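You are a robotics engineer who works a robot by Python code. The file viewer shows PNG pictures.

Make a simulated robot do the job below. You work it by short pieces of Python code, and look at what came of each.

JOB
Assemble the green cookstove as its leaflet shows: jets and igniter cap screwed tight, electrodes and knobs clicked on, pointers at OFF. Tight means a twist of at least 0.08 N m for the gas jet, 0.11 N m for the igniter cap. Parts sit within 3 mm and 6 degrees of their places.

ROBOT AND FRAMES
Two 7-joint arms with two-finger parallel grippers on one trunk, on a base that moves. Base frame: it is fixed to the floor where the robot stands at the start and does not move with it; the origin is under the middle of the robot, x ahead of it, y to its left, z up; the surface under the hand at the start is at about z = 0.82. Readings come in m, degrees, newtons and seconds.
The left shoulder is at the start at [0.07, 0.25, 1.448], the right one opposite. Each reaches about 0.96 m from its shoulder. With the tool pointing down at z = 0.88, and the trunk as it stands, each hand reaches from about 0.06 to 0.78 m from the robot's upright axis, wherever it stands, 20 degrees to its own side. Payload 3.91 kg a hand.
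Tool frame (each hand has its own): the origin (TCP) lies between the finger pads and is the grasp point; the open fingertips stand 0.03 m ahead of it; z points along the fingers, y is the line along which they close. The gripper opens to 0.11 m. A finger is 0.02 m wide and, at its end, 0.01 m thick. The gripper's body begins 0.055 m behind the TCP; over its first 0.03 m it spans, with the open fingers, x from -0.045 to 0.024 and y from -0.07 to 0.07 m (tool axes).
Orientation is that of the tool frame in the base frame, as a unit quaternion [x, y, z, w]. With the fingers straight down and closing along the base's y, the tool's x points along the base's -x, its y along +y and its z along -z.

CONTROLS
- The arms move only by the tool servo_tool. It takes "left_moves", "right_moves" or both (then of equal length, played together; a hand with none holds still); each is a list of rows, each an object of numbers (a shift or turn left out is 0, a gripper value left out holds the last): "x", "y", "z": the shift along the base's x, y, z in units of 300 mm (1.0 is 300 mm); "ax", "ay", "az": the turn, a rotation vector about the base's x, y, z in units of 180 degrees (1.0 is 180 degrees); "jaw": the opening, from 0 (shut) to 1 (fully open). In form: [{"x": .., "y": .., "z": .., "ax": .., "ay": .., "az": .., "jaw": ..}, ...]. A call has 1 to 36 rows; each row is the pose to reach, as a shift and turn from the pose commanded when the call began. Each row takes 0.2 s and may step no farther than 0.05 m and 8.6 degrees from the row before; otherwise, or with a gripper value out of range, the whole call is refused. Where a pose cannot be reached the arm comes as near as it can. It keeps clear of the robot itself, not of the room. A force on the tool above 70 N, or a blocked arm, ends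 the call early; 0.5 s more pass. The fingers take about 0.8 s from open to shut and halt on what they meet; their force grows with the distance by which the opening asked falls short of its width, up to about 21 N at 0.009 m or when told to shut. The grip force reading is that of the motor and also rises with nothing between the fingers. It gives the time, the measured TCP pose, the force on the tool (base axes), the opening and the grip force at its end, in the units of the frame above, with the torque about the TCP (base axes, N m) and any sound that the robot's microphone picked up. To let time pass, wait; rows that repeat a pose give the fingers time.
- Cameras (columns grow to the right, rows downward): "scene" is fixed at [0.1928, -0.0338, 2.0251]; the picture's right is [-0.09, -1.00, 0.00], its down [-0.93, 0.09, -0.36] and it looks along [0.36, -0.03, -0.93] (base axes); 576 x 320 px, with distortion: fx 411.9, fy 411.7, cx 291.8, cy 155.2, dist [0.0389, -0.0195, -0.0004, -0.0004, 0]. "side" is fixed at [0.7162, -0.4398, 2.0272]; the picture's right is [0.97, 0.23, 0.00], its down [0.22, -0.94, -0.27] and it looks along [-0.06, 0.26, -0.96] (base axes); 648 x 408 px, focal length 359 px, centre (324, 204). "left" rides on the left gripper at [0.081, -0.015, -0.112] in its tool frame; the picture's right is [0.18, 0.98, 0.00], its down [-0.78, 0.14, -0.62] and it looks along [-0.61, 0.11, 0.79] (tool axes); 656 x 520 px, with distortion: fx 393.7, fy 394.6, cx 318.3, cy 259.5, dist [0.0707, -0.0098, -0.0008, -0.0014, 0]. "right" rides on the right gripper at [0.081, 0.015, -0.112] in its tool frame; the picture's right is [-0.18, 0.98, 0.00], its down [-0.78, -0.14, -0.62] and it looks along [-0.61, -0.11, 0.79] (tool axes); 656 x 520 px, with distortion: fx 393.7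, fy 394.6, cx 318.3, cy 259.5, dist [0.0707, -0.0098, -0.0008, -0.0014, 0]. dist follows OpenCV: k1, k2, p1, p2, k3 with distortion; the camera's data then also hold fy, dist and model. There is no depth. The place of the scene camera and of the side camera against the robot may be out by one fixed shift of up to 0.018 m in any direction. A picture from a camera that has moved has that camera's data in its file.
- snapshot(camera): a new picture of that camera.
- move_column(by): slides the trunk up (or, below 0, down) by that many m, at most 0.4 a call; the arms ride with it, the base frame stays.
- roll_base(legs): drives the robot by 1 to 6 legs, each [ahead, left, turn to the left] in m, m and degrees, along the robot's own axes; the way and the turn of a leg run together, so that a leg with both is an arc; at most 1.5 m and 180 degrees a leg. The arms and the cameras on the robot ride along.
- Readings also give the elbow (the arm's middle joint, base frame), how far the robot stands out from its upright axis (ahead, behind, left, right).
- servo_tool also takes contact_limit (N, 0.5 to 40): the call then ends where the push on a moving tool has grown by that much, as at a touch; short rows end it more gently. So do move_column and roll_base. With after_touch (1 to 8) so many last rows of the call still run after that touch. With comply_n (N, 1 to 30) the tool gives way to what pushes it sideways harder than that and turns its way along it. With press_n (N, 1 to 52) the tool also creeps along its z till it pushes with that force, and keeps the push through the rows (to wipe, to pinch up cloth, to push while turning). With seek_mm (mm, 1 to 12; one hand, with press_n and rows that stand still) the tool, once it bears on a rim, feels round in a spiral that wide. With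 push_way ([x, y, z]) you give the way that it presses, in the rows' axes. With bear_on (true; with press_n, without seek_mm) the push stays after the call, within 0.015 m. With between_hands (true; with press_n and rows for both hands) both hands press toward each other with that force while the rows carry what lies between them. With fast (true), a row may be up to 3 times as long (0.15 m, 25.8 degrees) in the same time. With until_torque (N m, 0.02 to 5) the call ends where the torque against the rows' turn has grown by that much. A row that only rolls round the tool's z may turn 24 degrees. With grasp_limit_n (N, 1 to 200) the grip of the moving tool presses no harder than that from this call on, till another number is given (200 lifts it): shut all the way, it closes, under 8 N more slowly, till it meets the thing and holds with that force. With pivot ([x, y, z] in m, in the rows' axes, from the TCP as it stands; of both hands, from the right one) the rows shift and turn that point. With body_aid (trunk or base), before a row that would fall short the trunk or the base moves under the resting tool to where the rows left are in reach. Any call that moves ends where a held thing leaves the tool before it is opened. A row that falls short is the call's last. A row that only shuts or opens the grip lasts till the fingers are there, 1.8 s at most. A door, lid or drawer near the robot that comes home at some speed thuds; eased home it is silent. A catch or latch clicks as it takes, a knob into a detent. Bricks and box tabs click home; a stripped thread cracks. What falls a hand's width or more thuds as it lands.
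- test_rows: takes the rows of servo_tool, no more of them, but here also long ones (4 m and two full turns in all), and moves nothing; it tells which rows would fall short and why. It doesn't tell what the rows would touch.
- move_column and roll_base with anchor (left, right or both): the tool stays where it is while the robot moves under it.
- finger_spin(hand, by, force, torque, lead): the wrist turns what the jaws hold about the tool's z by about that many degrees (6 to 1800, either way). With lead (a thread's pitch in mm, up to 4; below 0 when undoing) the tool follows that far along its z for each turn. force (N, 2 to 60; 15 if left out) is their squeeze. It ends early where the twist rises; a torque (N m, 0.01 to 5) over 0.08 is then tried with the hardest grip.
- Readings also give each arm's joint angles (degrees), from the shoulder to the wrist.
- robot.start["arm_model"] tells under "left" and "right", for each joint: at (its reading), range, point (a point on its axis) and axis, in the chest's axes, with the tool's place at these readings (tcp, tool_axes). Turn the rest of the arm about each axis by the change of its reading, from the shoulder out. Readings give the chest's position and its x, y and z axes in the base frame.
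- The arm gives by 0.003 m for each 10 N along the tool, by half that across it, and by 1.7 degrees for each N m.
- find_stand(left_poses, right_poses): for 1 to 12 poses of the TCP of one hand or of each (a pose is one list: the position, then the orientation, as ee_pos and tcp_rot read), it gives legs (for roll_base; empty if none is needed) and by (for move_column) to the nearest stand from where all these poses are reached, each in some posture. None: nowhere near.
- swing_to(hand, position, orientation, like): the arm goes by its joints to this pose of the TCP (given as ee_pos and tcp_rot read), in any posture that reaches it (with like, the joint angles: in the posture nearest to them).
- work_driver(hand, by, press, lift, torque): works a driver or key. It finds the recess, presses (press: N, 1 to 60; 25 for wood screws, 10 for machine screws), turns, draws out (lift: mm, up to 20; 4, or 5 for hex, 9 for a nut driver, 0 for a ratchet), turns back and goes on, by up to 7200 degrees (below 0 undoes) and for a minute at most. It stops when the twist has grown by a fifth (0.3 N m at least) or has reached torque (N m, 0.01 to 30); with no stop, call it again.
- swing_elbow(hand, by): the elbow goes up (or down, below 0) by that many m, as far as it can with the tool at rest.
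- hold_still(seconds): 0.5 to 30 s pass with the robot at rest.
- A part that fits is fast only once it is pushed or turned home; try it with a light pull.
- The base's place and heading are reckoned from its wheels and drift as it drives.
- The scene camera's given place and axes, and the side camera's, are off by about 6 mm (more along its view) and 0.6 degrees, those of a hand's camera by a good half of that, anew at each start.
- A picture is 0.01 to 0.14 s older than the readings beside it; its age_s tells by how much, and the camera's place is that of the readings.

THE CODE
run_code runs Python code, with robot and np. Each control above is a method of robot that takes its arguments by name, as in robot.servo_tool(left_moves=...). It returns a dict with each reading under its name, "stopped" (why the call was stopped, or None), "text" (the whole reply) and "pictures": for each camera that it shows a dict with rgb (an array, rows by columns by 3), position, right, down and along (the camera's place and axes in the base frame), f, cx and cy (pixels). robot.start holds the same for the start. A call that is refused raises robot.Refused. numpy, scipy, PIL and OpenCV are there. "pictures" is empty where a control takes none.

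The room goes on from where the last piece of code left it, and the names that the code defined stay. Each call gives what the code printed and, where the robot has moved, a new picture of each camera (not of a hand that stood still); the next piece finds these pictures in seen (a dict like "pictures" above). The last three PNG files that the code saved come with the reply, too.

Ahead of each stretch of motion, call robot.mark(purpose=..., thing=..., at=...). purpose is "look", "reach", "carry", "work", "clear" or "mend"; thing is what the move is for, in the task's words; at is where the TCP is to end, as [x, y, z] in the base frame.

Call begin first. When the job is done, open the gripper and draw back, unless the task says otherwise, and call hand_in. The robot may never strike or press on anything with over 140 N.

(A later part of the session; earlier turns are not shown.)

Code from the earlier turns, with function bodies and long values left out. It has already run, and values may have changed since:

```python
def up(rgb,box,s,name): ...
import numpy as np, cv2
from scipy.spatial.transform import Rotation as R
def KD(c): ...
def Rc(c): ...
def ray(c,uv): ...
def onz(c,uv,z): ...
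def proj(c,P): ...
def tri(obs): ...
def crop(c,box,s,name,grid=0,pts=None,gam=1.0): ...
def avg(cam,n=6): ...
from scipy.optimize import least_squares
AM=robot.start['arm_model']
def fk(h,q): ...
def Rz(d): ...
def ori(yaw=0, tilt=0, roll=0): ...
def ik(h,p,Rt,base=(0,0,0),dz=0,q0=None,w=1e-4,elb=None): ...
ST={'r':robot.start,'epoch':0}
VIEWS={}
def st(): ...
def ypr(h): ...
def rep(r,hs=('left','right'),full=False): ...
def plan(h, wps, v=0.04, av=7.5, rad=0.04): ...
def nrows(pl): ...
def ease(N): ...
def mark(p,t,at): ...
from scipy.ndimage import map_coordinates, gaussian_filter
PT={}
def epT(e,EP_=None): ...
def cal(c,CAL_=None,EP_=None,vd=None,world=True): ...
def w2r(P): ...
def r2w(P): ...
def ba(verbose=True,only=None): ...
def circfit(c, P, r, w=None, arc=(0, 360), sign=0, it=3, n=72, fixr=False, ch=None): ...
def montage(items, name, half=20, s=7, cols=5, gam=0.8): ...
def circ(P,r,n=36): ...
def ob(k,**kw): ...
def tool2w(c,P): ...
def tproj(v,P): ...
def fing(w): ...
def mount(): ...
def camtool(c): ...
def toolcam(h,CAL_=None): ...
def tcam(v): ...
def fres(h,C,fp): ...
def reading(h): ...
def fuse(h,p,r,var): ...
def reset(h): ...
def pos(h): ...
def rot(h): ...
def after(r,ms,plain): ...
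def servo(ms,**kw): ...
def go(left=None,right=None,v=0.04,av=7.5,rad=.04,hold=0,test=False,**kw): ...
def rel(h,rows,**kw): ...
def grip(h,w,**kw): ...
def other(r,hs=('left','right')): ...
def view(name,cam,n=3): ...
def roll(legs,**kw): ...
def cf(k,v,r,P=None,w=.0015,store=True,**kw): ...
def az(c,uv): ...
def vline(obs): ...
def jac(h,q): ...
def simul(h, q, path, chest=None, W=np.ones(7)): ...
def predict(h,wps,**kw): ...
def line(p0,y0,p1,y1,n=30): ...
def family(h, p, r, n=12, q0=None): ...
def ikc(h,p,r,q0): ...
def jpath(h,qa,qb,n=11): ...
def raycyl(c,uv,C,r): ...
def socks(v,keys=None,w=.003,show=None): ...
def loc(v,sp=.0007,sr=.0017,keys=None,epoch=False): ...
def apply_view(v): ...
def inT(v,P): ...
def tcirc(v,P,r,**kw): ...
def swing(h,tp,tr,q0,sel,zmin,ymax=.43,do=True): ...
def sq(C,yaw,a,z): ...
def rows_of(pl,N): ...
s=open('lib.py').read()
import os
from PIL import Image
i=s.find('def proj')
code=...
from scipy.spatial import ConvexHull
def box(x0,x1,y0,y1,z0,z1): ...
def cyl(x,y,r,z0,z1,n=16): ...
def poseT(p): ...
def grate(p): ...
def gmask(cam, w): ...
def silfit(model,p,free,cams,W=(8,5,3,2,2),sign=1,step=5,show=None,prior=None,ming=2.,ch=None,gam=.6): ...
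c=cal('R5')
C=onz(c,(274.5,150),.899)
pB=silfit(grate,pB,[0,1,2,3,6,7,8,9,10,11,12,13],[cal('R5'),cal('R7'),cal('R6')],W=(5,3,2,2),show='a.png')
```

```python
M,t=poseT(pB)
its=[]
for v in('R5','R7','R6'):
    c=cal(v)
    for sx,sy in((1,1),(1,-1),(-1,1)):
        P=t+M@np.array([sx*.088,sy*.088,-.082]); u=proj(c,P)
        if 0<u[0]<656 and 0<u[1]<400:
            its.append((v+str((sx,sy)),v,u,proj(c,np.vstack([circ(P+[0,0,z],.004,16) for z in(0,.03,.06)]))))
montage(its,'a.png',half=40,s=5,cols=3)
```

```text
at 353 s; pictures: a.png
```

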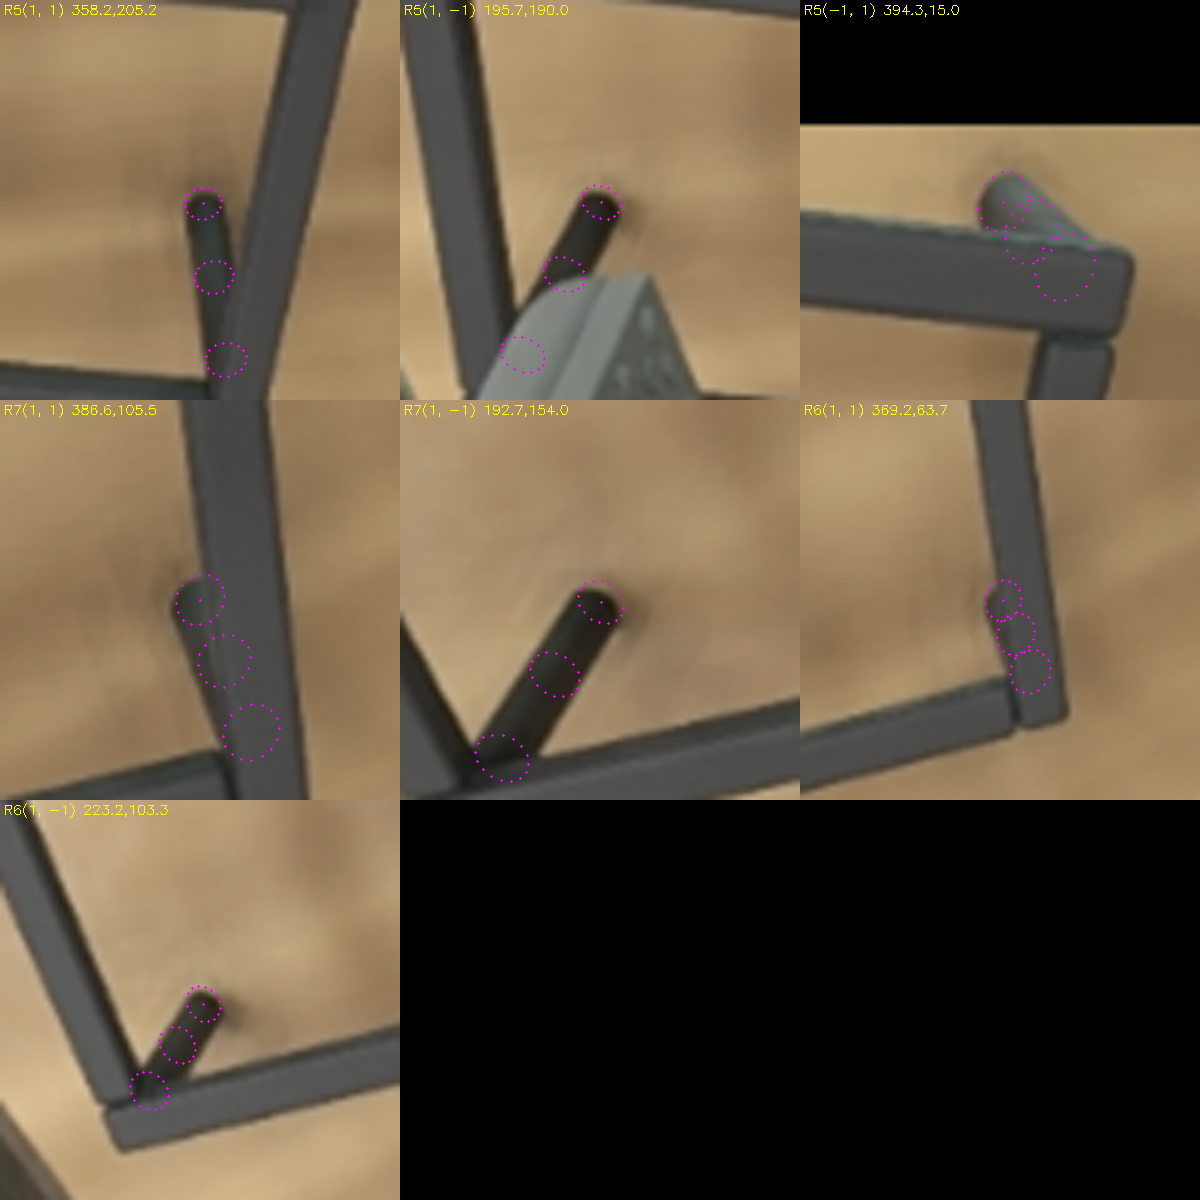

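```python
G0=np.array([0,0,.9015,0,0,0,.088,.009,.008,.007,.007,.026,.004,.082])
pA=G0.copy(); pA[:4]=[.660,.374,.9015,6.7]
for v in VIEWS:
    if v[0]=='L':
        c=cal(v); V=np.vstack(grate(pA)); U=proj(c,V); ok=((V-c['position'])@c['along']>.05)&(U[:,0]>0)&(U[:,0]<656)&(U[:,1]>0)&(U[:,1]<300)
        if ok.mean()>.3: print(v,ok.mean().round(2),end='; ')
pA=silfit(grate,pA,[0,1,3],[cal('L0'),cal('L30')],W=(10,6,4,3),show='a.png')
pB2=G0.copy(); pB2[:4]=pB[:4]
for v in('R5','R7','R6'): silfit(grate,pB2,[0,1,2,3,7,8,9,10,11],[cal(v)],W=(4,3,2))
```

```text
L0 1.0; L1 0.31; L2 0.37; L30 0.43; fit [0.662  0.375  0.9015 6.6872 0.     0.     0.088  0.009  0.008  0.007  0.007  0.026  0.004  0.082 ] n 465 med 0.39 sd [0.04 0.04 0.06]
fit [  0.4972  -0.5038   0.9008 -16.1787   0.       0.       0.088    0.0093   0.0077   0.0081   0.0048   0.0259   0.004    0.082 ] n 424 med 0.18 sd [0.04 0.04 0.18 0.06 0.1  0.33 0.14 0.35 0.34]
fit [  0.497   -0.5045   0.901  -16.0752   0.       0.       0.088    0.0096   0.007    0.0083   0.0033   0.0258   0.004    0.082 ] n 366 med 0.17 sd [0.04 0.04 0.15 0.06 0.1  0.25 0.09 0.52 0.16]
fit [  0.4977  -0.5042   0.8993 -16.0824   0.       0.       0.088    0.0097   0.0059   0.0083   0.0014   0.0256   0.004    0.082 ] n 221 med 0.01 sd [0.07 0.09 0.44 0.1  0.2  0.73 0.2  1.55 0.38]
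at 353 s; pictures: a.png
```

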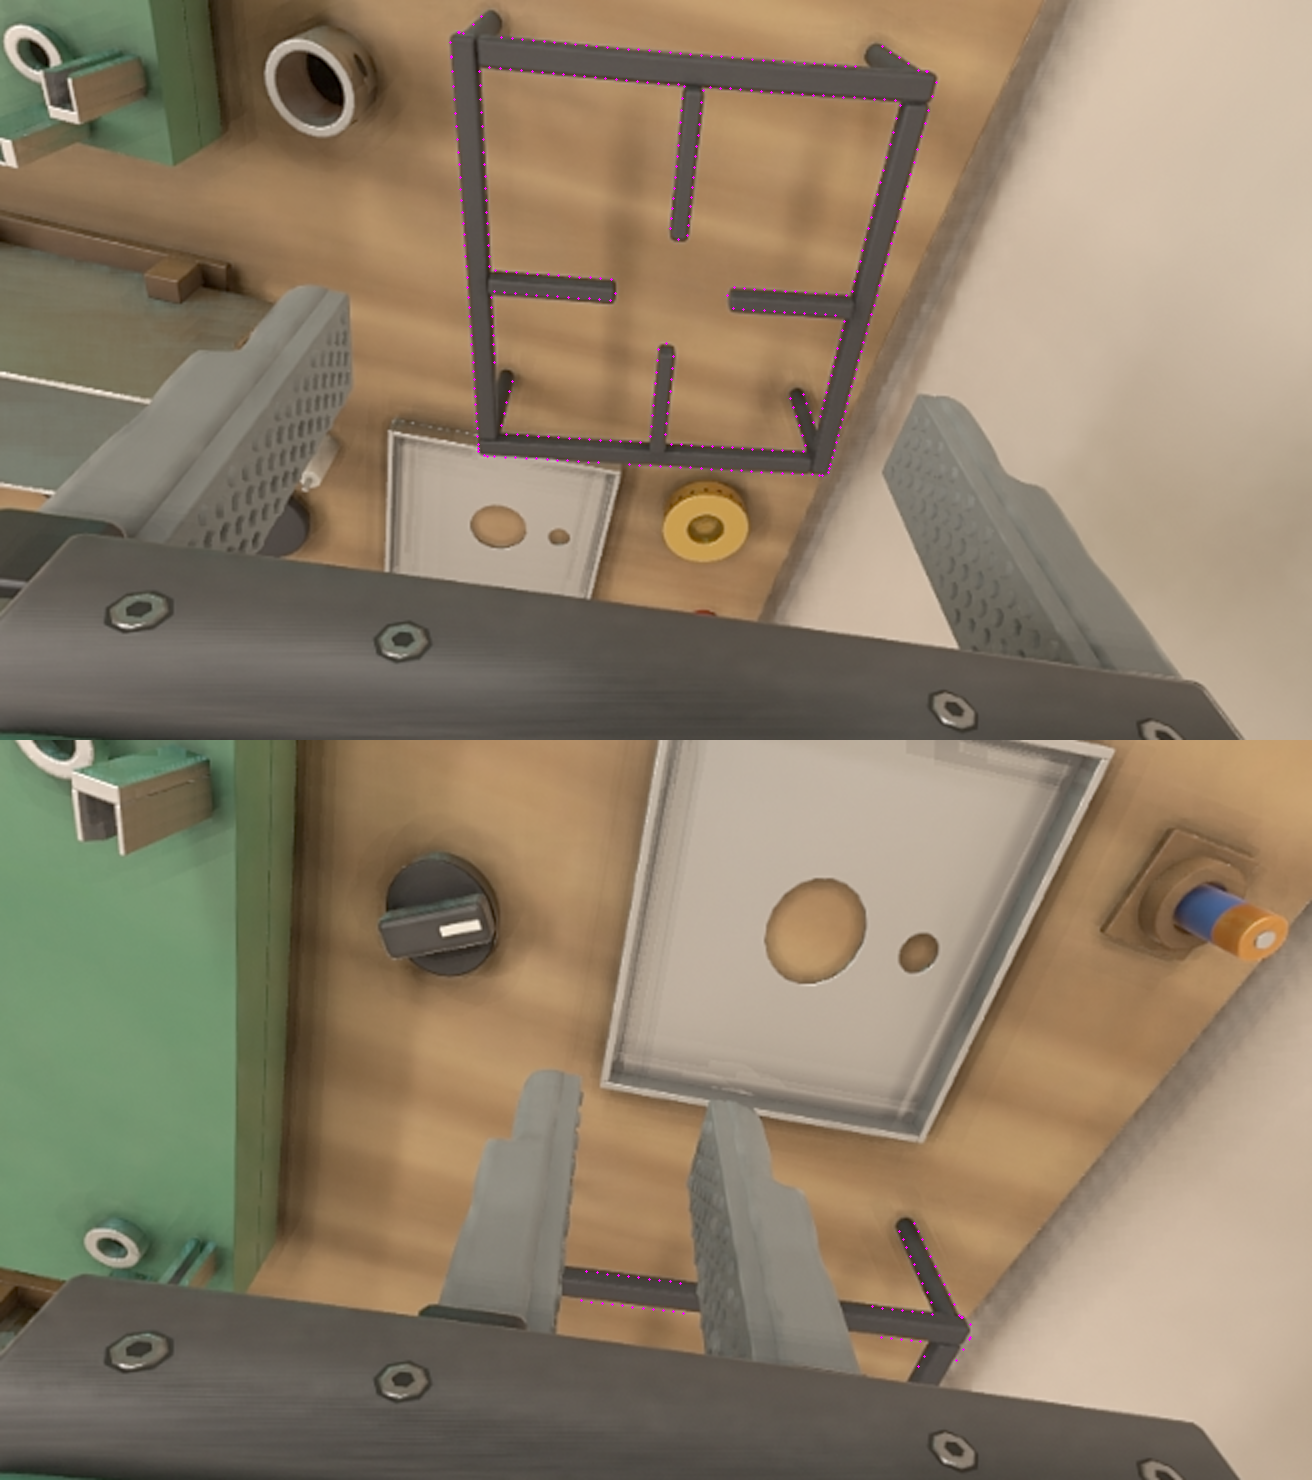

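```python
G0[7:12]=[.0094,.0077,.008,.005,.026]
def spoke(p,k,r=.038,dz=.016):
    a=np.radians(p[3]+90*k); return np.array([p[0]-r*np.cos(a),p[1]-r*np.sin(a),p[2]+dz]),p[3]+90*k
gB,yB=spoke(np.array([.4971,-.5041,.901,-16.13]),0); print(gB,yB)
o=predict('right',[(gB+[0,0,.06],ori(yB),.03),(gB,None,None),(gB+[0,0,.14],None,None),([.4843,-.179,1.05],ori(-2.3),None),([.4843,-.179,.98],None,None)]); print(np.round(o[::5],2))
for k in(0,1,-1):
    g,y=spoke(pA,k); print(k,g,y)
    o=predict('left',[(g+[0,0,.11],ori(y),.03),(g,None,None)]); print(np.round(o[::8],2))
```

```text
[ 0.4606 -0.4935  0.917 ] -16.13
pred q [  68.   19.  -95.  129. -113.   94.  -68.] elbow [ 0.593 -0.533  1.153] max y -0.528 min z 1.153 err 0.0413
[[  73.86   72.57  -82.67  134.66  -98.81   88.06  -98.09    0.37   -0.8     1.26    0.  ]
 [  66.71   79.26  -88.03  142.31 -109.14   81.02  -97.98    0.32   -0.81    1.26    0.  ]
 [  59.16   81.44  -92.35  143.86 -119.78   75.15  -97.38    0.3    -0.81    1.25    0.  ]
 [  56.38   79.8   -94.57  141.48 -124.19   72.45  -96.5     0.31   -0.81    1.24    0.  ]
 [  61.45   82.62  -87.58  144.   -113.12   78.19 -100.11    0.3    -0.81    1.26    0.02]
 [  72.32   68.37  -84.21  144.   -101.81   89.14  -91.21    0.39   -0.78    1.25    0.04]
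 [  73.64   26.29  -86.79  137.86 -102.76   97.97  -65.28    0.59   -0.58    1.19    0.  ]
 [  71.1    18.72  -90.93  130.97 -107.98   96.31  -66.29    0.6    -0.53    1.17    0.  ]]
0 [0.6243 0.3706 0.9175] 6.687172879052903
pred q [ 60.  82. -86. 101.  81. -66.  28.] elbow [0.303 0.474 1.26 ] max y 0.479 min z 1.213 err 0.0000
[[ 69.69  54.94 -83.78 139.12  74.69 -91.87  23.     0.47   0.4    1.21   0.  ]
 [ 68.36  75.97 -80.67 131.64  78.51 -84.84  22.94   0.35   0.46   1.26   0.  ]
 [ 68.08  85.76 -79.6  115.96  83.6  -80.58  25.21   0.28   0.48   1.28   0.  ]
 [ 66.21  86.03 -81.06 106.27  84.27 -76.46  27.47   0.28   0.48   1.28   0.  ]
 [ 63.05  84.17 -83.7  103.9   82.24 -70.97  27.56   0.29   0.48   1.27   0.  ]]
1 [0.6664 0.3373 0.9175] 96.68717287905291
pred q [ 58.  75. -80.  98.  79. -70. 121.] elbow [0.342 0.462 1.235] max y 0.470 min z 1.213 err 0.0000
[[ 69.69  54.94 -83.78 139.12  74.69 -91.87  23.     0.47   0.4    1.21   0.  ]
 [ 67.12  72.16 -78.38 129.4   78.36 -86.6   60.96   0.37   0.46   1.24   0.  ]
 [ 66.35  79.07 -75.84 112.9   82.52 -83.52 102.14   0.33   0.47   1.26   0.  ]
 [ 64.39  78.68 -76.5  103.12  82.59 -79.97 121.19   0.33   0.47   1.26   0.  ]
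 [ 61.13  77.06 -78.66 100.75  80.53 -74.87 121.     0.33   0.47   1.25   0.  ]]
-1 [0.6576 0.4127 0.9175] -83.31282712094709
pred q [ 63.  79. -87.  91.  84. -67. -70.] elbow [0.322 0.469 1.254] max y 0.476 min z 1.213 err 0.0000
[[ 69.69  54.94 -83.78 139.12  74.69 -91.87  23.     0.47   0.4    1.21   0.  ]
 [ 70.35  76.86 -82.3  128.68  79.52 -83.97 -17.66   0.34   0.47   1.26   0.  ]
 [ 70.92  84.21 -81.55 108.31  84.93 -80.79 -54.8    0.29   0.48   1.28   0.  ]
 [ 69.28  82.94 -82.71  95.98  86.1  -77.26 -70.     0.3    0.47   1.27   0.  ]
 [ 66.04  81.16 -85.02  93.61  85.07 -71.78 -70.24   0.31   0.47   1.26   0.  ]]
at 353 s; pictures: none, as the robot has not moved
```

```python
import contextlib
@contextlib.contextmanager
def fake(dz=0,dx=0,dy=0):
    old=ST['r']; r=dict(old); r['chest position']=list(np.array(old['chest position'])+[dx,dy,dz]); ST['r']=r
    try: yield
    finally: ST['r']=old
print(AM['left']['range'])
np.set_printoptions(linewidth=200,suppress=True)
gA,yA=spoke(pA,0)
for dz in(.15,.21):
  with fake(dz):
    for p,y in((gA,yA),(gA+[0,0,.14],yA),([.4927,.033,1.05],-2.3)):
        F=family('left',np.array(p),ori(y),q0=[20,30,-30,100,40,-80,20]); F=F[(np.abs(F[:,5])<112)&(F[:,8]<.47)&(F[:,8]>.1)]; print(dz,np.round(p,3)); print(np.round(F[::5],2))
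```

```text
[[-66.0, 170.0], [-23.0, 147.0], [-147.0, 147.0], [2.0, 144.0], [-164.0, 164.0], [-115.0, 115.0], [-172.0, 172.0]]
0.15 [0.624 0.371 0.918]
[[  16.92    1.69   45.6    86.01  -11.13  -99.17  -39.67    0.37    0.11    1.07]
 [  11.07    8.47   35.81   86.01    0.17 -100.09  -29.95    0.33    0.15    1.06]
 [   6.29   16.22   26.41   86.01   11.59  -99.09  -20.12    0.3     0.2     1.07]
 [   2.66   24.77   17.07   86.01   22.82  -96.15  -10.57    0.27    0.25    1.09]
 [   0.39   33.92    7.39   86.02   33.53  -91.38   -1.66    0.26    0.31    1.12]
 [  -0.06   43.28   -3.14   86.02   43.42  -85.09    6.24    0.26    0.35    1.15]
 [   2.06   52.17  -15.1    86.02   52.18  -77.9    12.83    0.27    0.39    1.2 ]
 [   7.37   59.59  -28.71   86.02   59.45  -70.77   17.85    0.28    0.42    1.24]
 [  15.61   64.87  -43.51   86.02   65.14  -64.56   21.37    0.3     0.44    1.27]
 [  25.75   68.13  -58.79   86.02   69.59  -59.4    23.8     0.32    0.45    1.3 ]
 [  36.87   69.87  -74.16   86.02   73.31  -54.97   25.57    0.33    0.45    1.32]
 [  48.39   70.43  -89.54   86.03   76.73  -50.86   26.95    0.35    0.45    1.34]
 [  59.91   69.94 -104.91   86.03   80.22  -46.71   28.08    0.37    0.45    1.36]
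 [  71.04   68.28 -120.25   86.03   84.21  -42.13   28.97    0.39    0.45    1.38]
 [  81.19   65.16 -135.42   86.03   89.31  -36.67   29.46    0.41    0.44    1.4 ]]
0.15 [0.624 0.371 1.058]
[[   3.87   35.59   15.71  100.56   35.53 -111.74   -0.09    0.28    0.32    1.13]
 [   1.13   45.38    8.38  100.56   46.41 -104.67    8.46    0.26    0.37    1.17]
 [  -0.04   55.66   -0.12  100.56   56.14  -96.     15.51    0.26    0.41    1.22]
 [   1.88   65.51  -10.81  100.56   64.37  -86.75   20.79    0.26    0.44    1.28]
 [   8.61   73.06  -24.31  100.56   70.43  -78.9    24.08    0.27    0.46    1.33]
 [  19.19   77.42  -39.2   100.56   74.2   -73.65   25.8     0.28    0.47    1.36]
 [ 106.18   77.46 -140.61  100.57   86.96  -55.36   29.15    0.34    0.47    1.46]]
0.15 [0.493 0.033 1.05 ]
[[   4.04   36.43  -35.43  135.13   34.42 -111.64   51.49    0.28    0.31    1.12]
 [  12.48   43.95  -46.    135.13   40.61 -105.17   60.35    0.32    0.35    1.16]
 [  22.78   49.47  -58.13  135.13   45.15  -98.63   67.53    0.35    0.37    1.2 ]
 [  34.27   52.89  -71.21  135.13   48.44  -92.4    73.4     0.39    0.39    1.24]
 [  46.37   54.43  -84.74  135.13   50.89  -86.41   78.48    0.42    0.39    1.28]
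 [  58.64   54.23  -98.4   135.13   52.78  -80.39   83.24    0.45    0.39    1.31]
 [  70.7    52.27 -111.93  135.13   54.24  -73.95   88.11    0.48    0.39    1.35]
 [  82.1    48.31 -124.98  135.13   55.23  -66.7    93.55    0.51    0.37    1.4 ]
 [  92.22   42.09 -137.05  135.13   55.46  -58.35  100.03    0.54    0.34    1.44]]
0.21 [0.624 0.371 0.918]
[[  76.73   56.18 -142.85   77.22   99.61  -26.41   25.56    0.46    0.41    1.44]
 [  68.97   60.37 -128.45   77.22   91.14  -32.67   26.76    0.43    0.42    1.42]
 [  59.55   63.04 -113.22   77.22   84.81  -38.27   26.41    0.4     0.43    1.4 ]
 [  49.3    64.3   -97.74   77.22   79.62  -43.3    25.36    0.38    0.43    1.38]
 [  38.79   64.3   -82.2    77.22   74.89  -48.09   23.85    0.36    0.43    1.36]
 [  28.49   63.02  -66.65   77.22   70.13  -52.96   21.86    0.34    0.43    1.34]
 [  18.95   60.28  -51.19   77.22   64.9   -58.23   19.22    0.32    0.42    1.31]
 [  10.88   55.79  -36.08   77.21   58.76  -64.11   15.63    0.3     0.4     1.28]
 [   5.1    49.42  -21.77   77.21   51.38  -70.54   10.77    0.28    0.38    1.24]
 [   2.04   41.54   -8.67   77.21   42.73  -76.99    4.53    0.27    0.34    1.21]
 [   1.53   32.9     3.21   77.21   33.02  -82.72   -2.95    0.27    0.3     1.17]
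 [   3.04   24.21   14.23   77.21   22.56  -87.14  -11.36    0.28    0.25    1.14]
 [   6.16   15.96   24.86   77.21   11.63  -89.92  -20.38    0.3     0.2     1.13]
 [  10.61    8.47   35.5    77.2     0.52  -90.91  -29.66    0.33    0.15    1.12]
 [  16.24    2.     46.43   77.2   -10.48  -90.11  -38.85    0.36    0.11    1.13]]
0.21 [0.624 0.371 1.058]
[[  20.73    1.26   46.19   95.26  -15.05 -110.3   -43.11    0.39    0.1     1.14]
 [  14.71    7.95   37.76   95.26   -3.2  -111.84  -32.87    0.35    0.15    1.13]
 [   9.59   15.45   29.86   95.27    8.84 -111.36  -22.43    0.32    0.2     1.13]
 [   5.3    23.75   22.15   95.27   20.74 -108.82  -12.21    0.29    0.25    1.15]
 [   1.91   32.82   14.28   95.27   32.16 -104.23   -2.61    0.27    0.3     1.17]
 [  -0.26   42.54    5.82   95.27   42.77  -97.75    5.98    0.26    0.35    1.21]
 [  -0.52   52.49   -3.87   95.27   52.29  -89.84   13.22    0.25    0.4     1.26]
 [   2.38   61.7   -15.58   95.28   60.35  -81.46   18.81    0.26    0.43    1.31]
 [   9.34   68.75  -29.46   95.28   66.46  -74.13   22.57    0.28    0.45    1.36]
 [  19.43   73.14  -44.42   95.28   70.69  -68.64   24.84    0.29    0.46    1.39]
 [  31.07   75.6   -59.57   95.28   73.73  -64.56   26.26    0.31    0.46    1.41]
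 [  43.4    76.84  -74.69   95.28   76.15  -61.26   27.26    0.32    0.47    1.43]
 [  55.98   77.23  -89.77   95.28   78.33  -58.27   28.04    0.33    0.47    1.45]
 [  68.56   76.87 -104.84   95.28   80.53  -55.27   28.71    0.34    0.47    1.46]
 [  80.89   75.65 -119.95   95.28   83.03  -51.9    29.32    0.35    0.46    1.48]
 [  92.56   73.24 -135.08   95.28   86.26  -47.68   29.84    0.37    0.46    1.5 ]]
0.21 [0.493 0.033 1.05 ]
[[ -12.8    13.85  -17.1   128.4     9.88 -111.79   21.35    0.17    0.17    1.12]
 [  -8.77   23.88  -24.61  128.4    18.62 -108.95   33.25    0.2     0.23    1.14]
 [  -2.92   33.15  -33.54  128.4    26.32 -104.59   44.22    0.24    0.29    1.16]
 [   5.01   41.02  -44.16  128.4    32.62  -99.25   53.85    0.28    0.33    1.2 ]
 [  14.8    46.91  -56.28  128.4    37.45  -93.59   61.95    0.32    0.36    1.23]
 [  25.89   50.67  -69.38  128.4    41.04  -88.01   68.77    0.36    0.38    1.27]
 [  37.66   52.48  -82.96  128.4    43.76  -82.56   74.75    0.4     0.39    1.3 ]
 [  49.66   52.5   -96.71  128.4    45.87  -77.03   80.39    0.43    0.39    1.34]
 [  61.49   50.73 -110.34  128.4    47.5   -71.14   86.16    0.47    0.38    1.37]
 [  72.67   46.97 -123.55  128.4    48.6   -64.54   92.55    0.51    0.36    1.41]
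 [  82.61   41.02 -135.84  128.4    48.89  -57.03  100.08    0.54    0.33    1.45]]
at 353 s; pictures: none, as the robot has not moved
```

```python
mark('reach','grate',gB)
r=robot.move_column(by=0.2,anchor='both'); other(r); print(r['chest position'],r['trunk travel left (down, up)'])
o=predict('right',[(gB+[0,0,.06],ori(yB),.03),(gB,None,None),(gB+[0,0,.14],None,None),([.4843,-.179,1.05],ori(-2.3),None),([.4843,-.179,.98],None,None)]); print(np.round(o[::5],2))
swing('left',gA+[0,0,.08],ori(yA),[1,45,-5,85,45,-82,8],lambda F:np.abs(F[:,8]-.35)+(F[:,9]>1.3),.97,do=False)
```

```text
t 356.4 stopped: None 
  left p [0.5301, 0.0314, 1.029] ypr [-60.3   0.    0. ] F [0.2, 0.1, -0.7] T [0.01, 0.03, -0.03] w 0.0756 gf 0.1 elb [0.448 0.375 1.326] q [ 53  50 -97 123  49 -75  20]
  right p [0.5607, -0.4795, 1.0496] ypr [-19.9   0.2  -0.3] F [0.6, 0.2, 0.5] T [0.03, -0.02, 0.0] w 0.0304 gf 0.0 elb [ 0.391 -0.773  1.388] q [  56   66  -95  122 -123   68  -97]
[0.1719, -0.1694, 1.4934] [-0.93, 0.01]
pred q [  47.   21. -101.  110. -137.   83.  -81.] elbow [ 0.513 -0.543  1.231] max y -0.543 min z 1.231 err 0.0000
[[  55.92   64.83  -94.94  120.65 -122.21   68.39  -97.23    0.39   -0.77    1.39    0.  ]
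 [  48.73   67.27  -99.41  122.97 -133.14   62.28  -94.22    0.36   -0.78    1.38    0.  ]
 [  43.31   66.4  -102.22  120.48 -140.86   57.46  -91.77    0.36   -0.78    1.36    0.  ]
 [  41.44   64.02 -102.82  116.4  -142.51   55.04  -91.17    0.36   -0.77    1.35    0.  ]
 [  45.68   69.5  -101.39  125.63 -138.65   60.49  -92.47    0.35   -0.79    1.38    0.  ]
 [  50.21   63.72  -98.76  134.17 -135.14   72.99  -87.7     0.38   -0.77    1.37    0.  ]
 [  50.79   28.94  -97.27  123.54 -132.9    88.32  -78.01    0.51   -0.6     1.27    0.  ]
 [  48.93   21.18  -98.79  114.74 -134.56   86.47  -79.58    0.52   -0.55    1.24    0.  ]]
goal [ -0.61  41.46   2.4   90.02  41.46 -91.2    4.9    0.25   0.35   1.19]
[[0.529 0.028 1.032 0.192 0.451 0.375 1.328 0.528 0.028 1.222]
 [0.603 0.029 1.041 5.881 0.428 0.367 1.29  0.585 0.037 1.23 ]
 [0.661 0.069 1.046 8.508 0.396 0.36  1.256 0.635 0.077 1.234]
 [0.692 0.146 1.04  8.126 0.356 0.354 1.227 0.666 0.152 1.228]
 [0.682 0.252 1.022 5.046 0.308 0.35  1.207 0.666 0.253 1.211]
 [0.624 0.371 0.997   nan 0.255 0.346 1.195 0.624 0.371 1.188]]
at 356 s; pictures: scene, side
```

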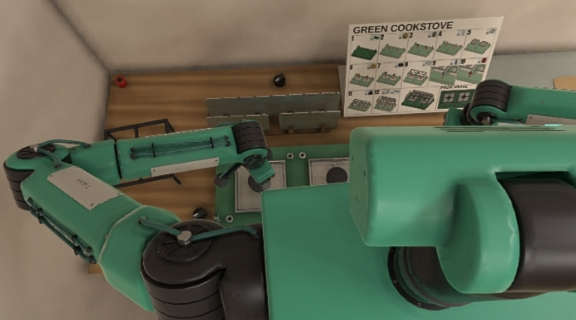

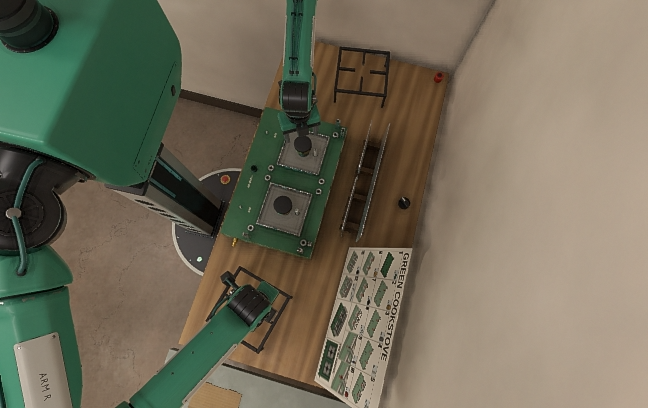

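```python
mark('reach','grate',gA+[0,0,.08])
swing('left',gA+[0,0,.08],ori(yA),[1,45,-5,85,45,-82,8],lambda F:np.abs(F[:,8]-.35)+(F[:,9]>1.3),.97)
mark('reach','grate',gB)
go(right=[(gB+[0,0,.06],ori(yB),.03),(gB,None,None)],v=.035,rad=.03)
view('R8','right'); view('L60','left')
p=G0.copy(); p[:4]=[.4971,-.5041,.901,-16.13]
pB=silfit(grate,p,[0,1,2,3],[cal('R8')],W=(8,5,3,2),show='a.png')
p=G0.copy(); p[:4]=pA[:4]
pA=silfit(grate,p,[0,1,2,3],[cal('L60')],W=(8,5,3,2),show='b.png')
print(spoke(pB,0),pos('right'),ypr('right'))
```

```text
goal [ -0.61  41.46   2.4   90.02  41.46 -91.2    4.9    0.25   0.35   1.19]
[[0.529 0.028 1.032 0.192 0.451 0.375 1.328 0.528 0.028 1.222]
 [0.603 0.029 1.041 5.881 0.428 0.367 1.29  0.585 0.037 1.23 ]
 [0.661 0.069 1.046 8.508 0.396 0.36  1.256 0.635 0.077 1.234]
 [0.692 0.146 1.04  8.126 0.356 0.354 1.227 0.666 0.152 1.228]
 [0.682 0.252 1.022 5.046 0.308 0.35  1.207 0.666 0.253 1.211]
 [0.624 0.371 0.997   nan 0.255 0.346 1.195 0.624 0.371 1.188]]
t 360.4 stopped: None 
  left p [0.624, 0.3706, 0.9982] ypr [6.7 0.1 0. ] F [-1.1, 0.0, 0.0] T [0.0, 0.01, -0.03] w 0.0756 gf 0.1 elb [0.25  0.349 1.196] q [ -1  42   2  91  42 -91   5]
[0.506, 0.29, 0.598, 0.68]
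t 362.4 stopped: None {"right joints allow a turn about the tool's z of": [320.0, -100.0]}
  right p [0.4622, -0.4935, 0.9188] ypr [-16.3   0.    0.1] F [0.6, -0.6, 0.0] T [-0.01, -0.01, 0.01] w 0.0304 gf 0.1 elb [ 0.359 -0.767  1.338] q [  39   64 -102  114 -144   54  -91]
    est [ 0.4617 -0.4935  0.9183]
   view R8 cam-derived [ 0.461  -0.4934  0.9175] est [ 0.4614 -0.4935  0.918 ]
   view L60 cam-derived [0.6243 0.3708 0.9971] est [0.6241 0.3707 0.9976]
fit [  0.4971  -0.5031   0.9011 -16.0166   0.       0.       0.088    0.0094   0.0077   0.008    0.005    0.026    0.004    0.082 ] n 446 med 0.19 sd [0.01 0.02 0.03 0.03]
fit [0.6615 0.3754 0.9002 6.555  0.     0.     0.088  0.0094 0.0077 0.008  0.005  0.026  0.004  0.082 ] n 368 med 0.18 sd [0.03 0.03 0.06 0.05]
(array([ 0.4606, -0.4926,  0.9171]), np.float64(-16.016627411534678)) [ 0.4614 -0.4935  0.918 ] [-16.3   0.1   0.1]
at 362 s; pictures: scene, right, left, side, a.png, b.png
```

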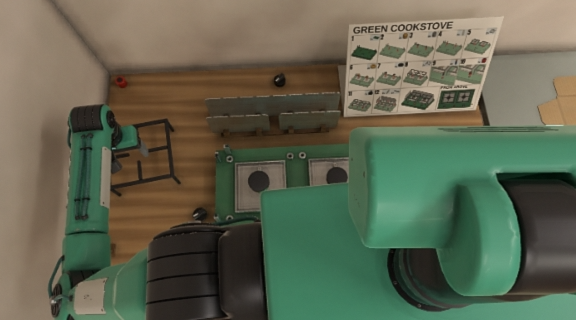

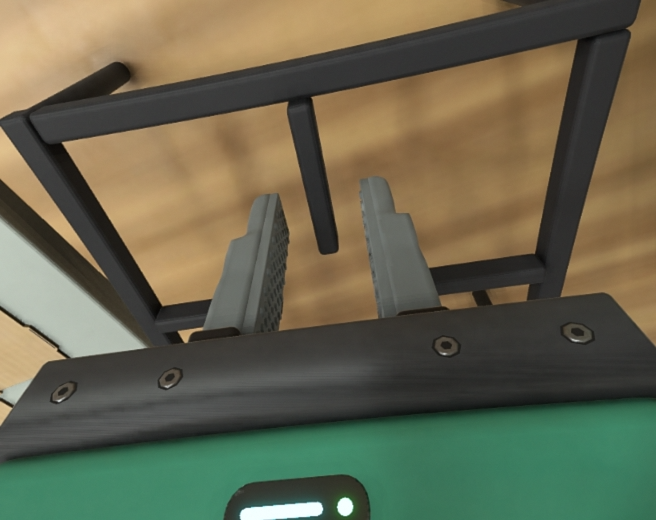

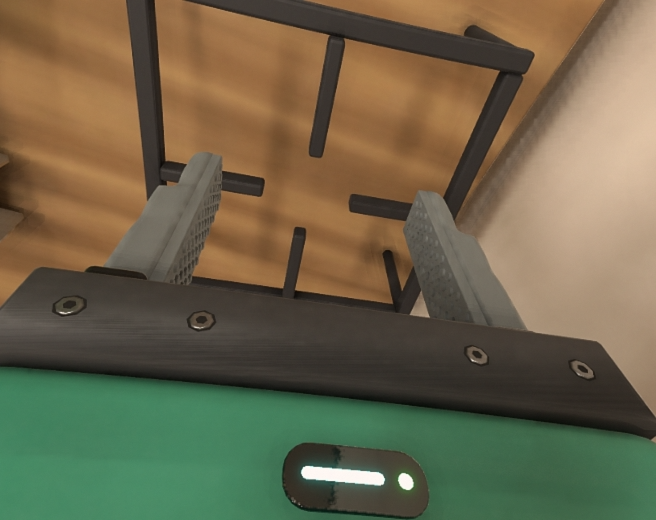

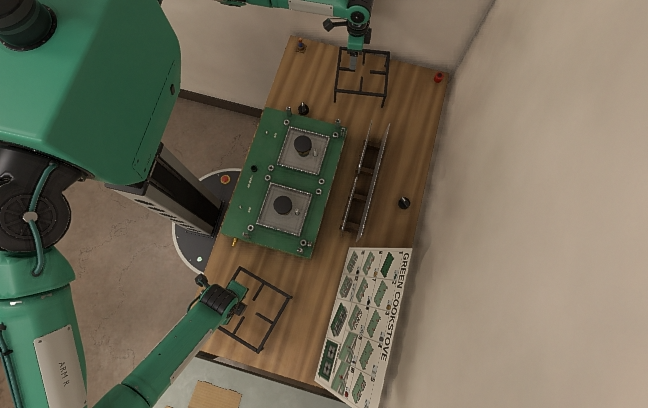

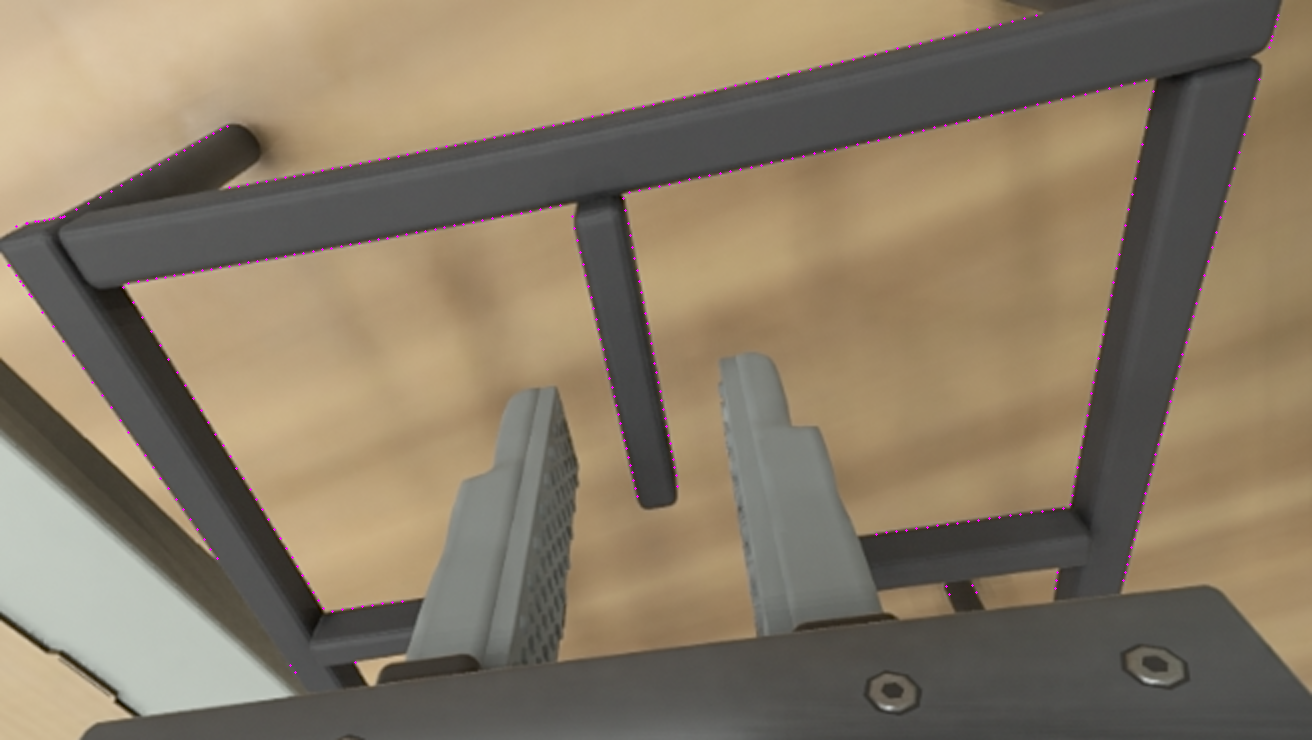

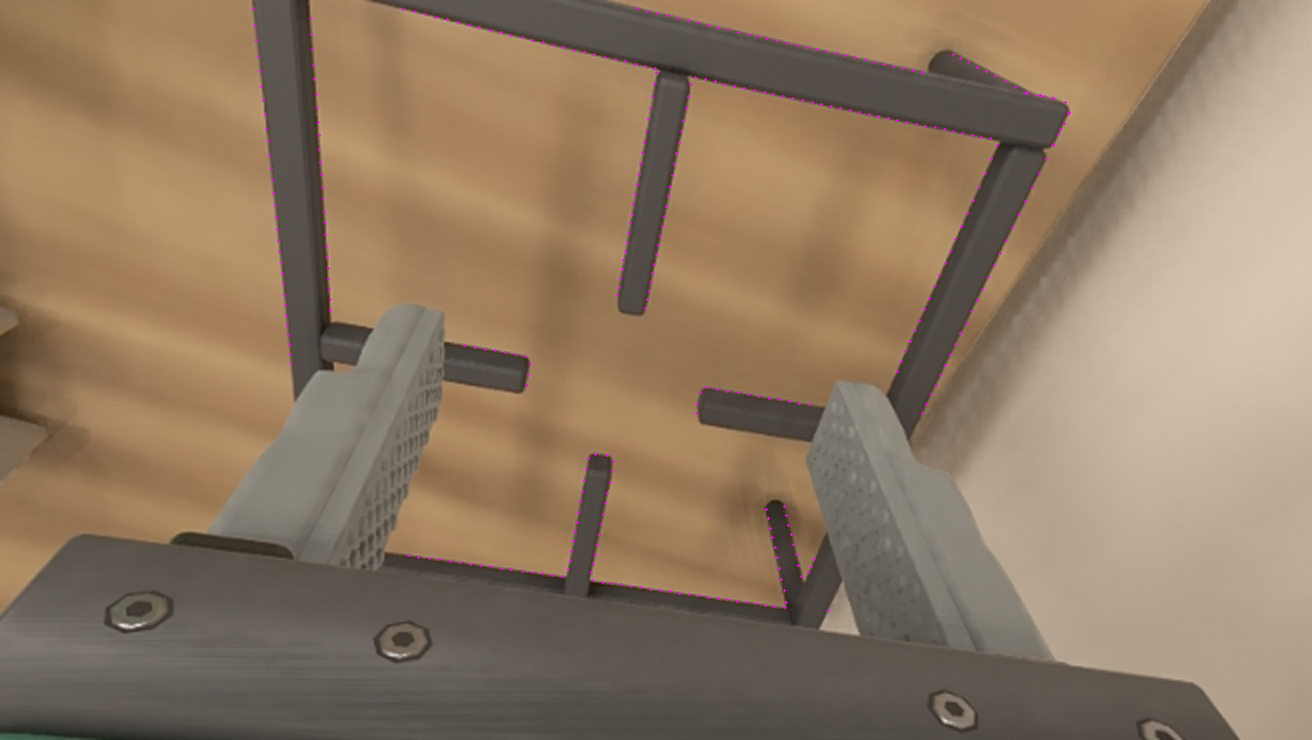

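```python
grip('right',0)
mark('carry','grate',[.4843,-.179,.98])
rel('right',[(0,0,.004),(0,0,.011),(0,0,.018),(0,0,.02),(0,0,.02),(0,0,.02)])
view('R9','right')
p=pB.copy(); p[2]+=.019
pH=silfit(grate,p,[0,1,2,3,4,5],[cal('R9')],W=(12,8,5,3,2),show='a.png')
```

```text
t 363.0 stopped: None {"right joints allow a turn about the tool's z of": [320.0, -100.0]}
  right p [0.4623, -0.4932, 0.9192] ypr [-16.3   0.1   0.1] F [-0.3, 1.2, -0.1] T [0.0, 0.02, 0.09] w 0.0079 gf 20.9 elb [ 0.364 -0.763  1.34 ] q [  39   64 -102  114 -144   54  -91]
    {'right_mean force': [0.1, 0.08, 0.22]}
    est [ 0.4617 -0.4934  0.9183]
t 364.3 stopped: None {"right joints allow a turn about the tool's z of": [320.0, -100.0]}
  right p [0.4617, -0.4938, 0.9382] ypr [-16.3   0.1   0.1] F [-0.6, -0.2, -6.2] T [0.07, 0.24, -0.01] w 0.0078 gf 20.9 elb [ 0.357 -0.774  1.351] q [  40   65 -101  118 -143   56  -91]
    {'right_mean force': [0.07, -0.36, -6.99]}
    est [ 0.4617 -0.4935  0.9383]
   view R9 cam-derived [ 0.4604 -0.4926  0.9375] est [ 0.4614 -0.4933  0.9381]
fit [  0.4965  -0.5036   0.9152 -16.4554   8.0981  -0.1027   0.088    0.0094   0.0077   0.008    0.005    0.026    0.004    0.082 ] n 446 med 0.18 sd [0.02 0.03 0.05 0.04 0.08 0.08]
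at 364 s; pictures: scene, right, side, a.png
```

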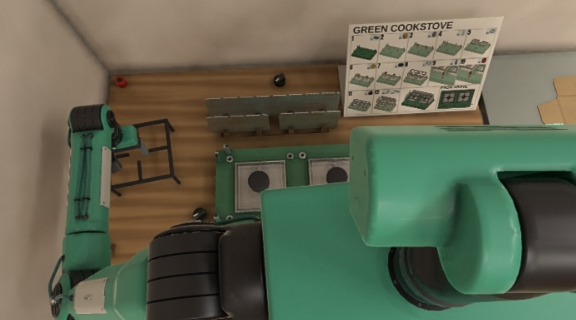

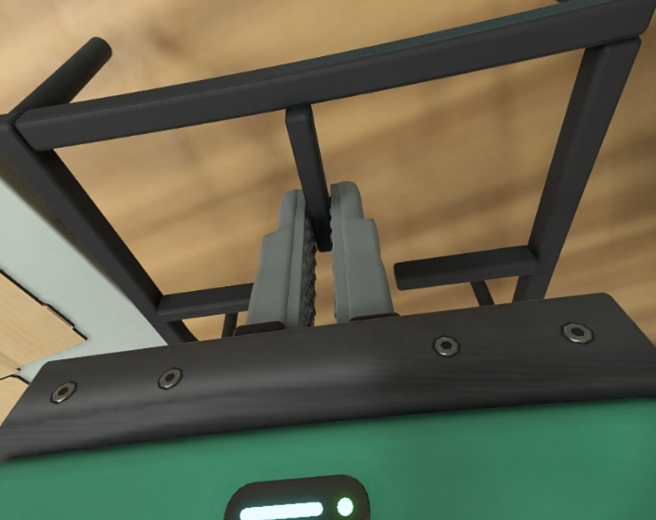

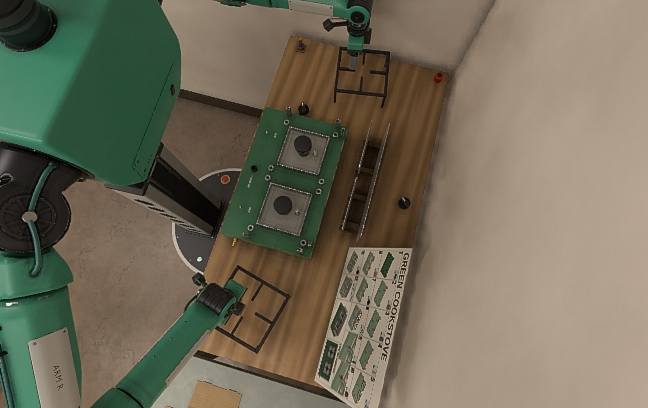

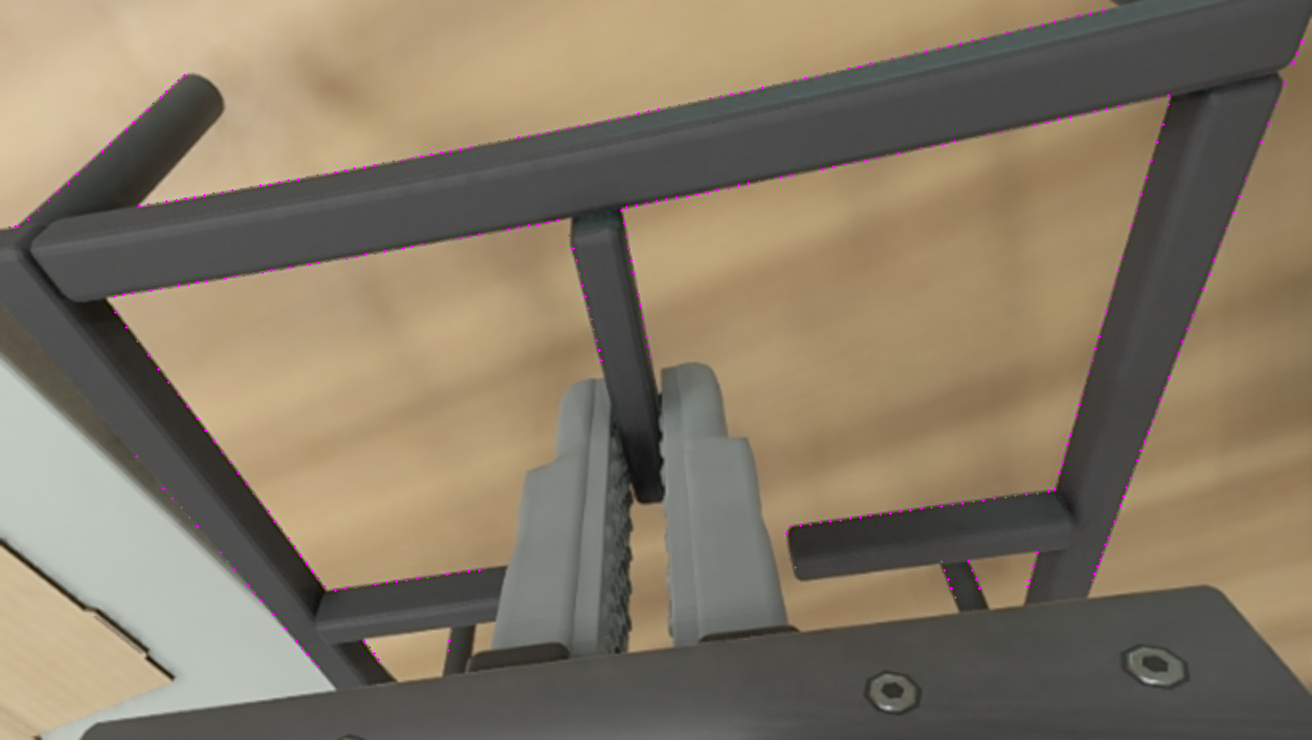

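```python
view('R10','right')
pH=silfit(grate,pH,[0,1,2,3,4,5],[cal('R10')],W=(5,3,2))
r=robot.hold_still(seconds=1.5); rep(r,['right'])
view('R11','right')
pH=silfit(grate,pH,[0,1,2,3,4,5],[cal('R11')],W=(5,3,2))
def feet(p):
    M,t=poseT(p); return np.array([t+M@[sx*.088,sy*.088,-.082] for sx,sy in((-1,-1),(-1,1),(1,-1),(1,1))])
print(feet(pH)); print(feet(pB))
```

```text
view R10 cam-derived [ 0.4604 -0.4926  0.9375] est [ 0.4614 -0.4933  0.9381]
fit [  0.4965  -0.5036   0.9152 -16.4553   8.0906  -0.1063   0.088    0.0094   0.0077   0.008    0.005    0.026    0.004    0.082 ] n 446 med 0.18 sd [0.02 0.03 0.05 0.04 0.08 0.08]
t 365.8 stopped: None 
  right p [0.4617, -0.4938, 0.9381] ypr [-16.3   0.    0. ] F [0.2, -0.3, -6.1] T [0.09, 0.21, 0.02] w 0.0078 gf 21.5 elb [ 0.357 -0.773  1.352] q [  40   65 -101  118 -143   56  -91]
    {'right_mean force': [0.02, 0.09, -6.72]}
   view R11 cam-derived [ 0.4605 -0.4926  0.9374] est [ 0.4613 -0.4932  0.938 ]
fit [  0.4962  -0.5035   0.9141 -16.4751   9.517   -0.0794   0.088    0.0094   0.0077   0.008    0.005    0.026    0.004    0.082 ] n 446 med 0.19 sd [0.02 0.03 0.06 0.04 0.08 0.09]
[[ 0.375  -0.5595  0.8479]
 [ 0.4249 -0.3907  0.8476]
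 [ 0.5414 -0.6087  0.8188]
 [ 0.5913 -0.44    0.8185]]
[[ 0.3882 -0.5634  0.8191]
 [ 0.4368 -0.3942  0.8191]
 [ 0.5574 -0.6119  0.8191]
 [ 0.606  -0.4428  0.8191]]
at 366 s; pictures: scene, side
```

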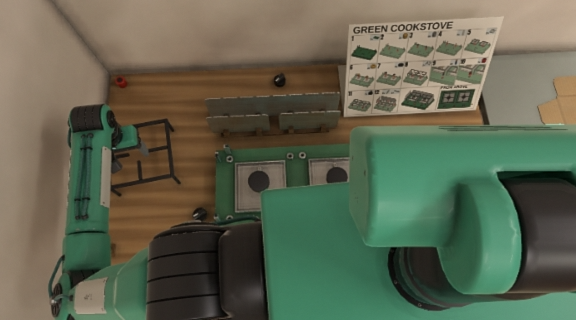

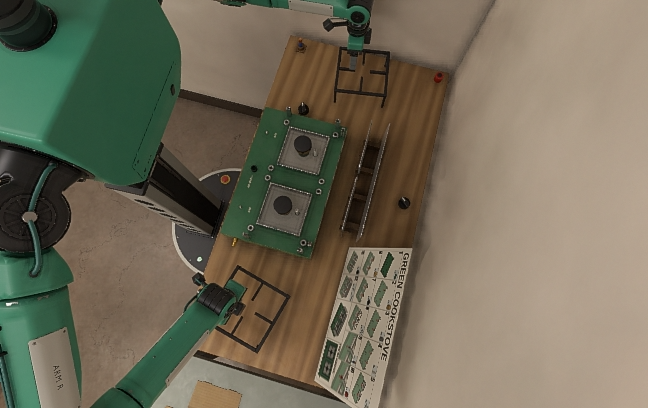

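```python
c=cal(view('D1','side'))
for u in [(222,235),(180,345),(293,38),(200,352)]: print(u,onz(c,u,.8195))
crop(c,(160,230,330,390),6,'a.png',grid=20,pts=proj(c,feet(pH)))
M,t=poseT(pH); pin=pos('right')-[0,0,.02]; print('pinch in grate',(pin-t)@M)
```

```text
(222, 235) [ 0.3292 -0.3016  0.8195]
(180, 345) [ 0.3074 -0.663   0.8195]
(293, 38) [0.3626 0.5167 0.8195]
(200, 352) [ 0.3744 -0.668   0.8195]
pinch in grate [-0.0366 -0.     -0.0021]
at 366 s; pictures: a.png
```

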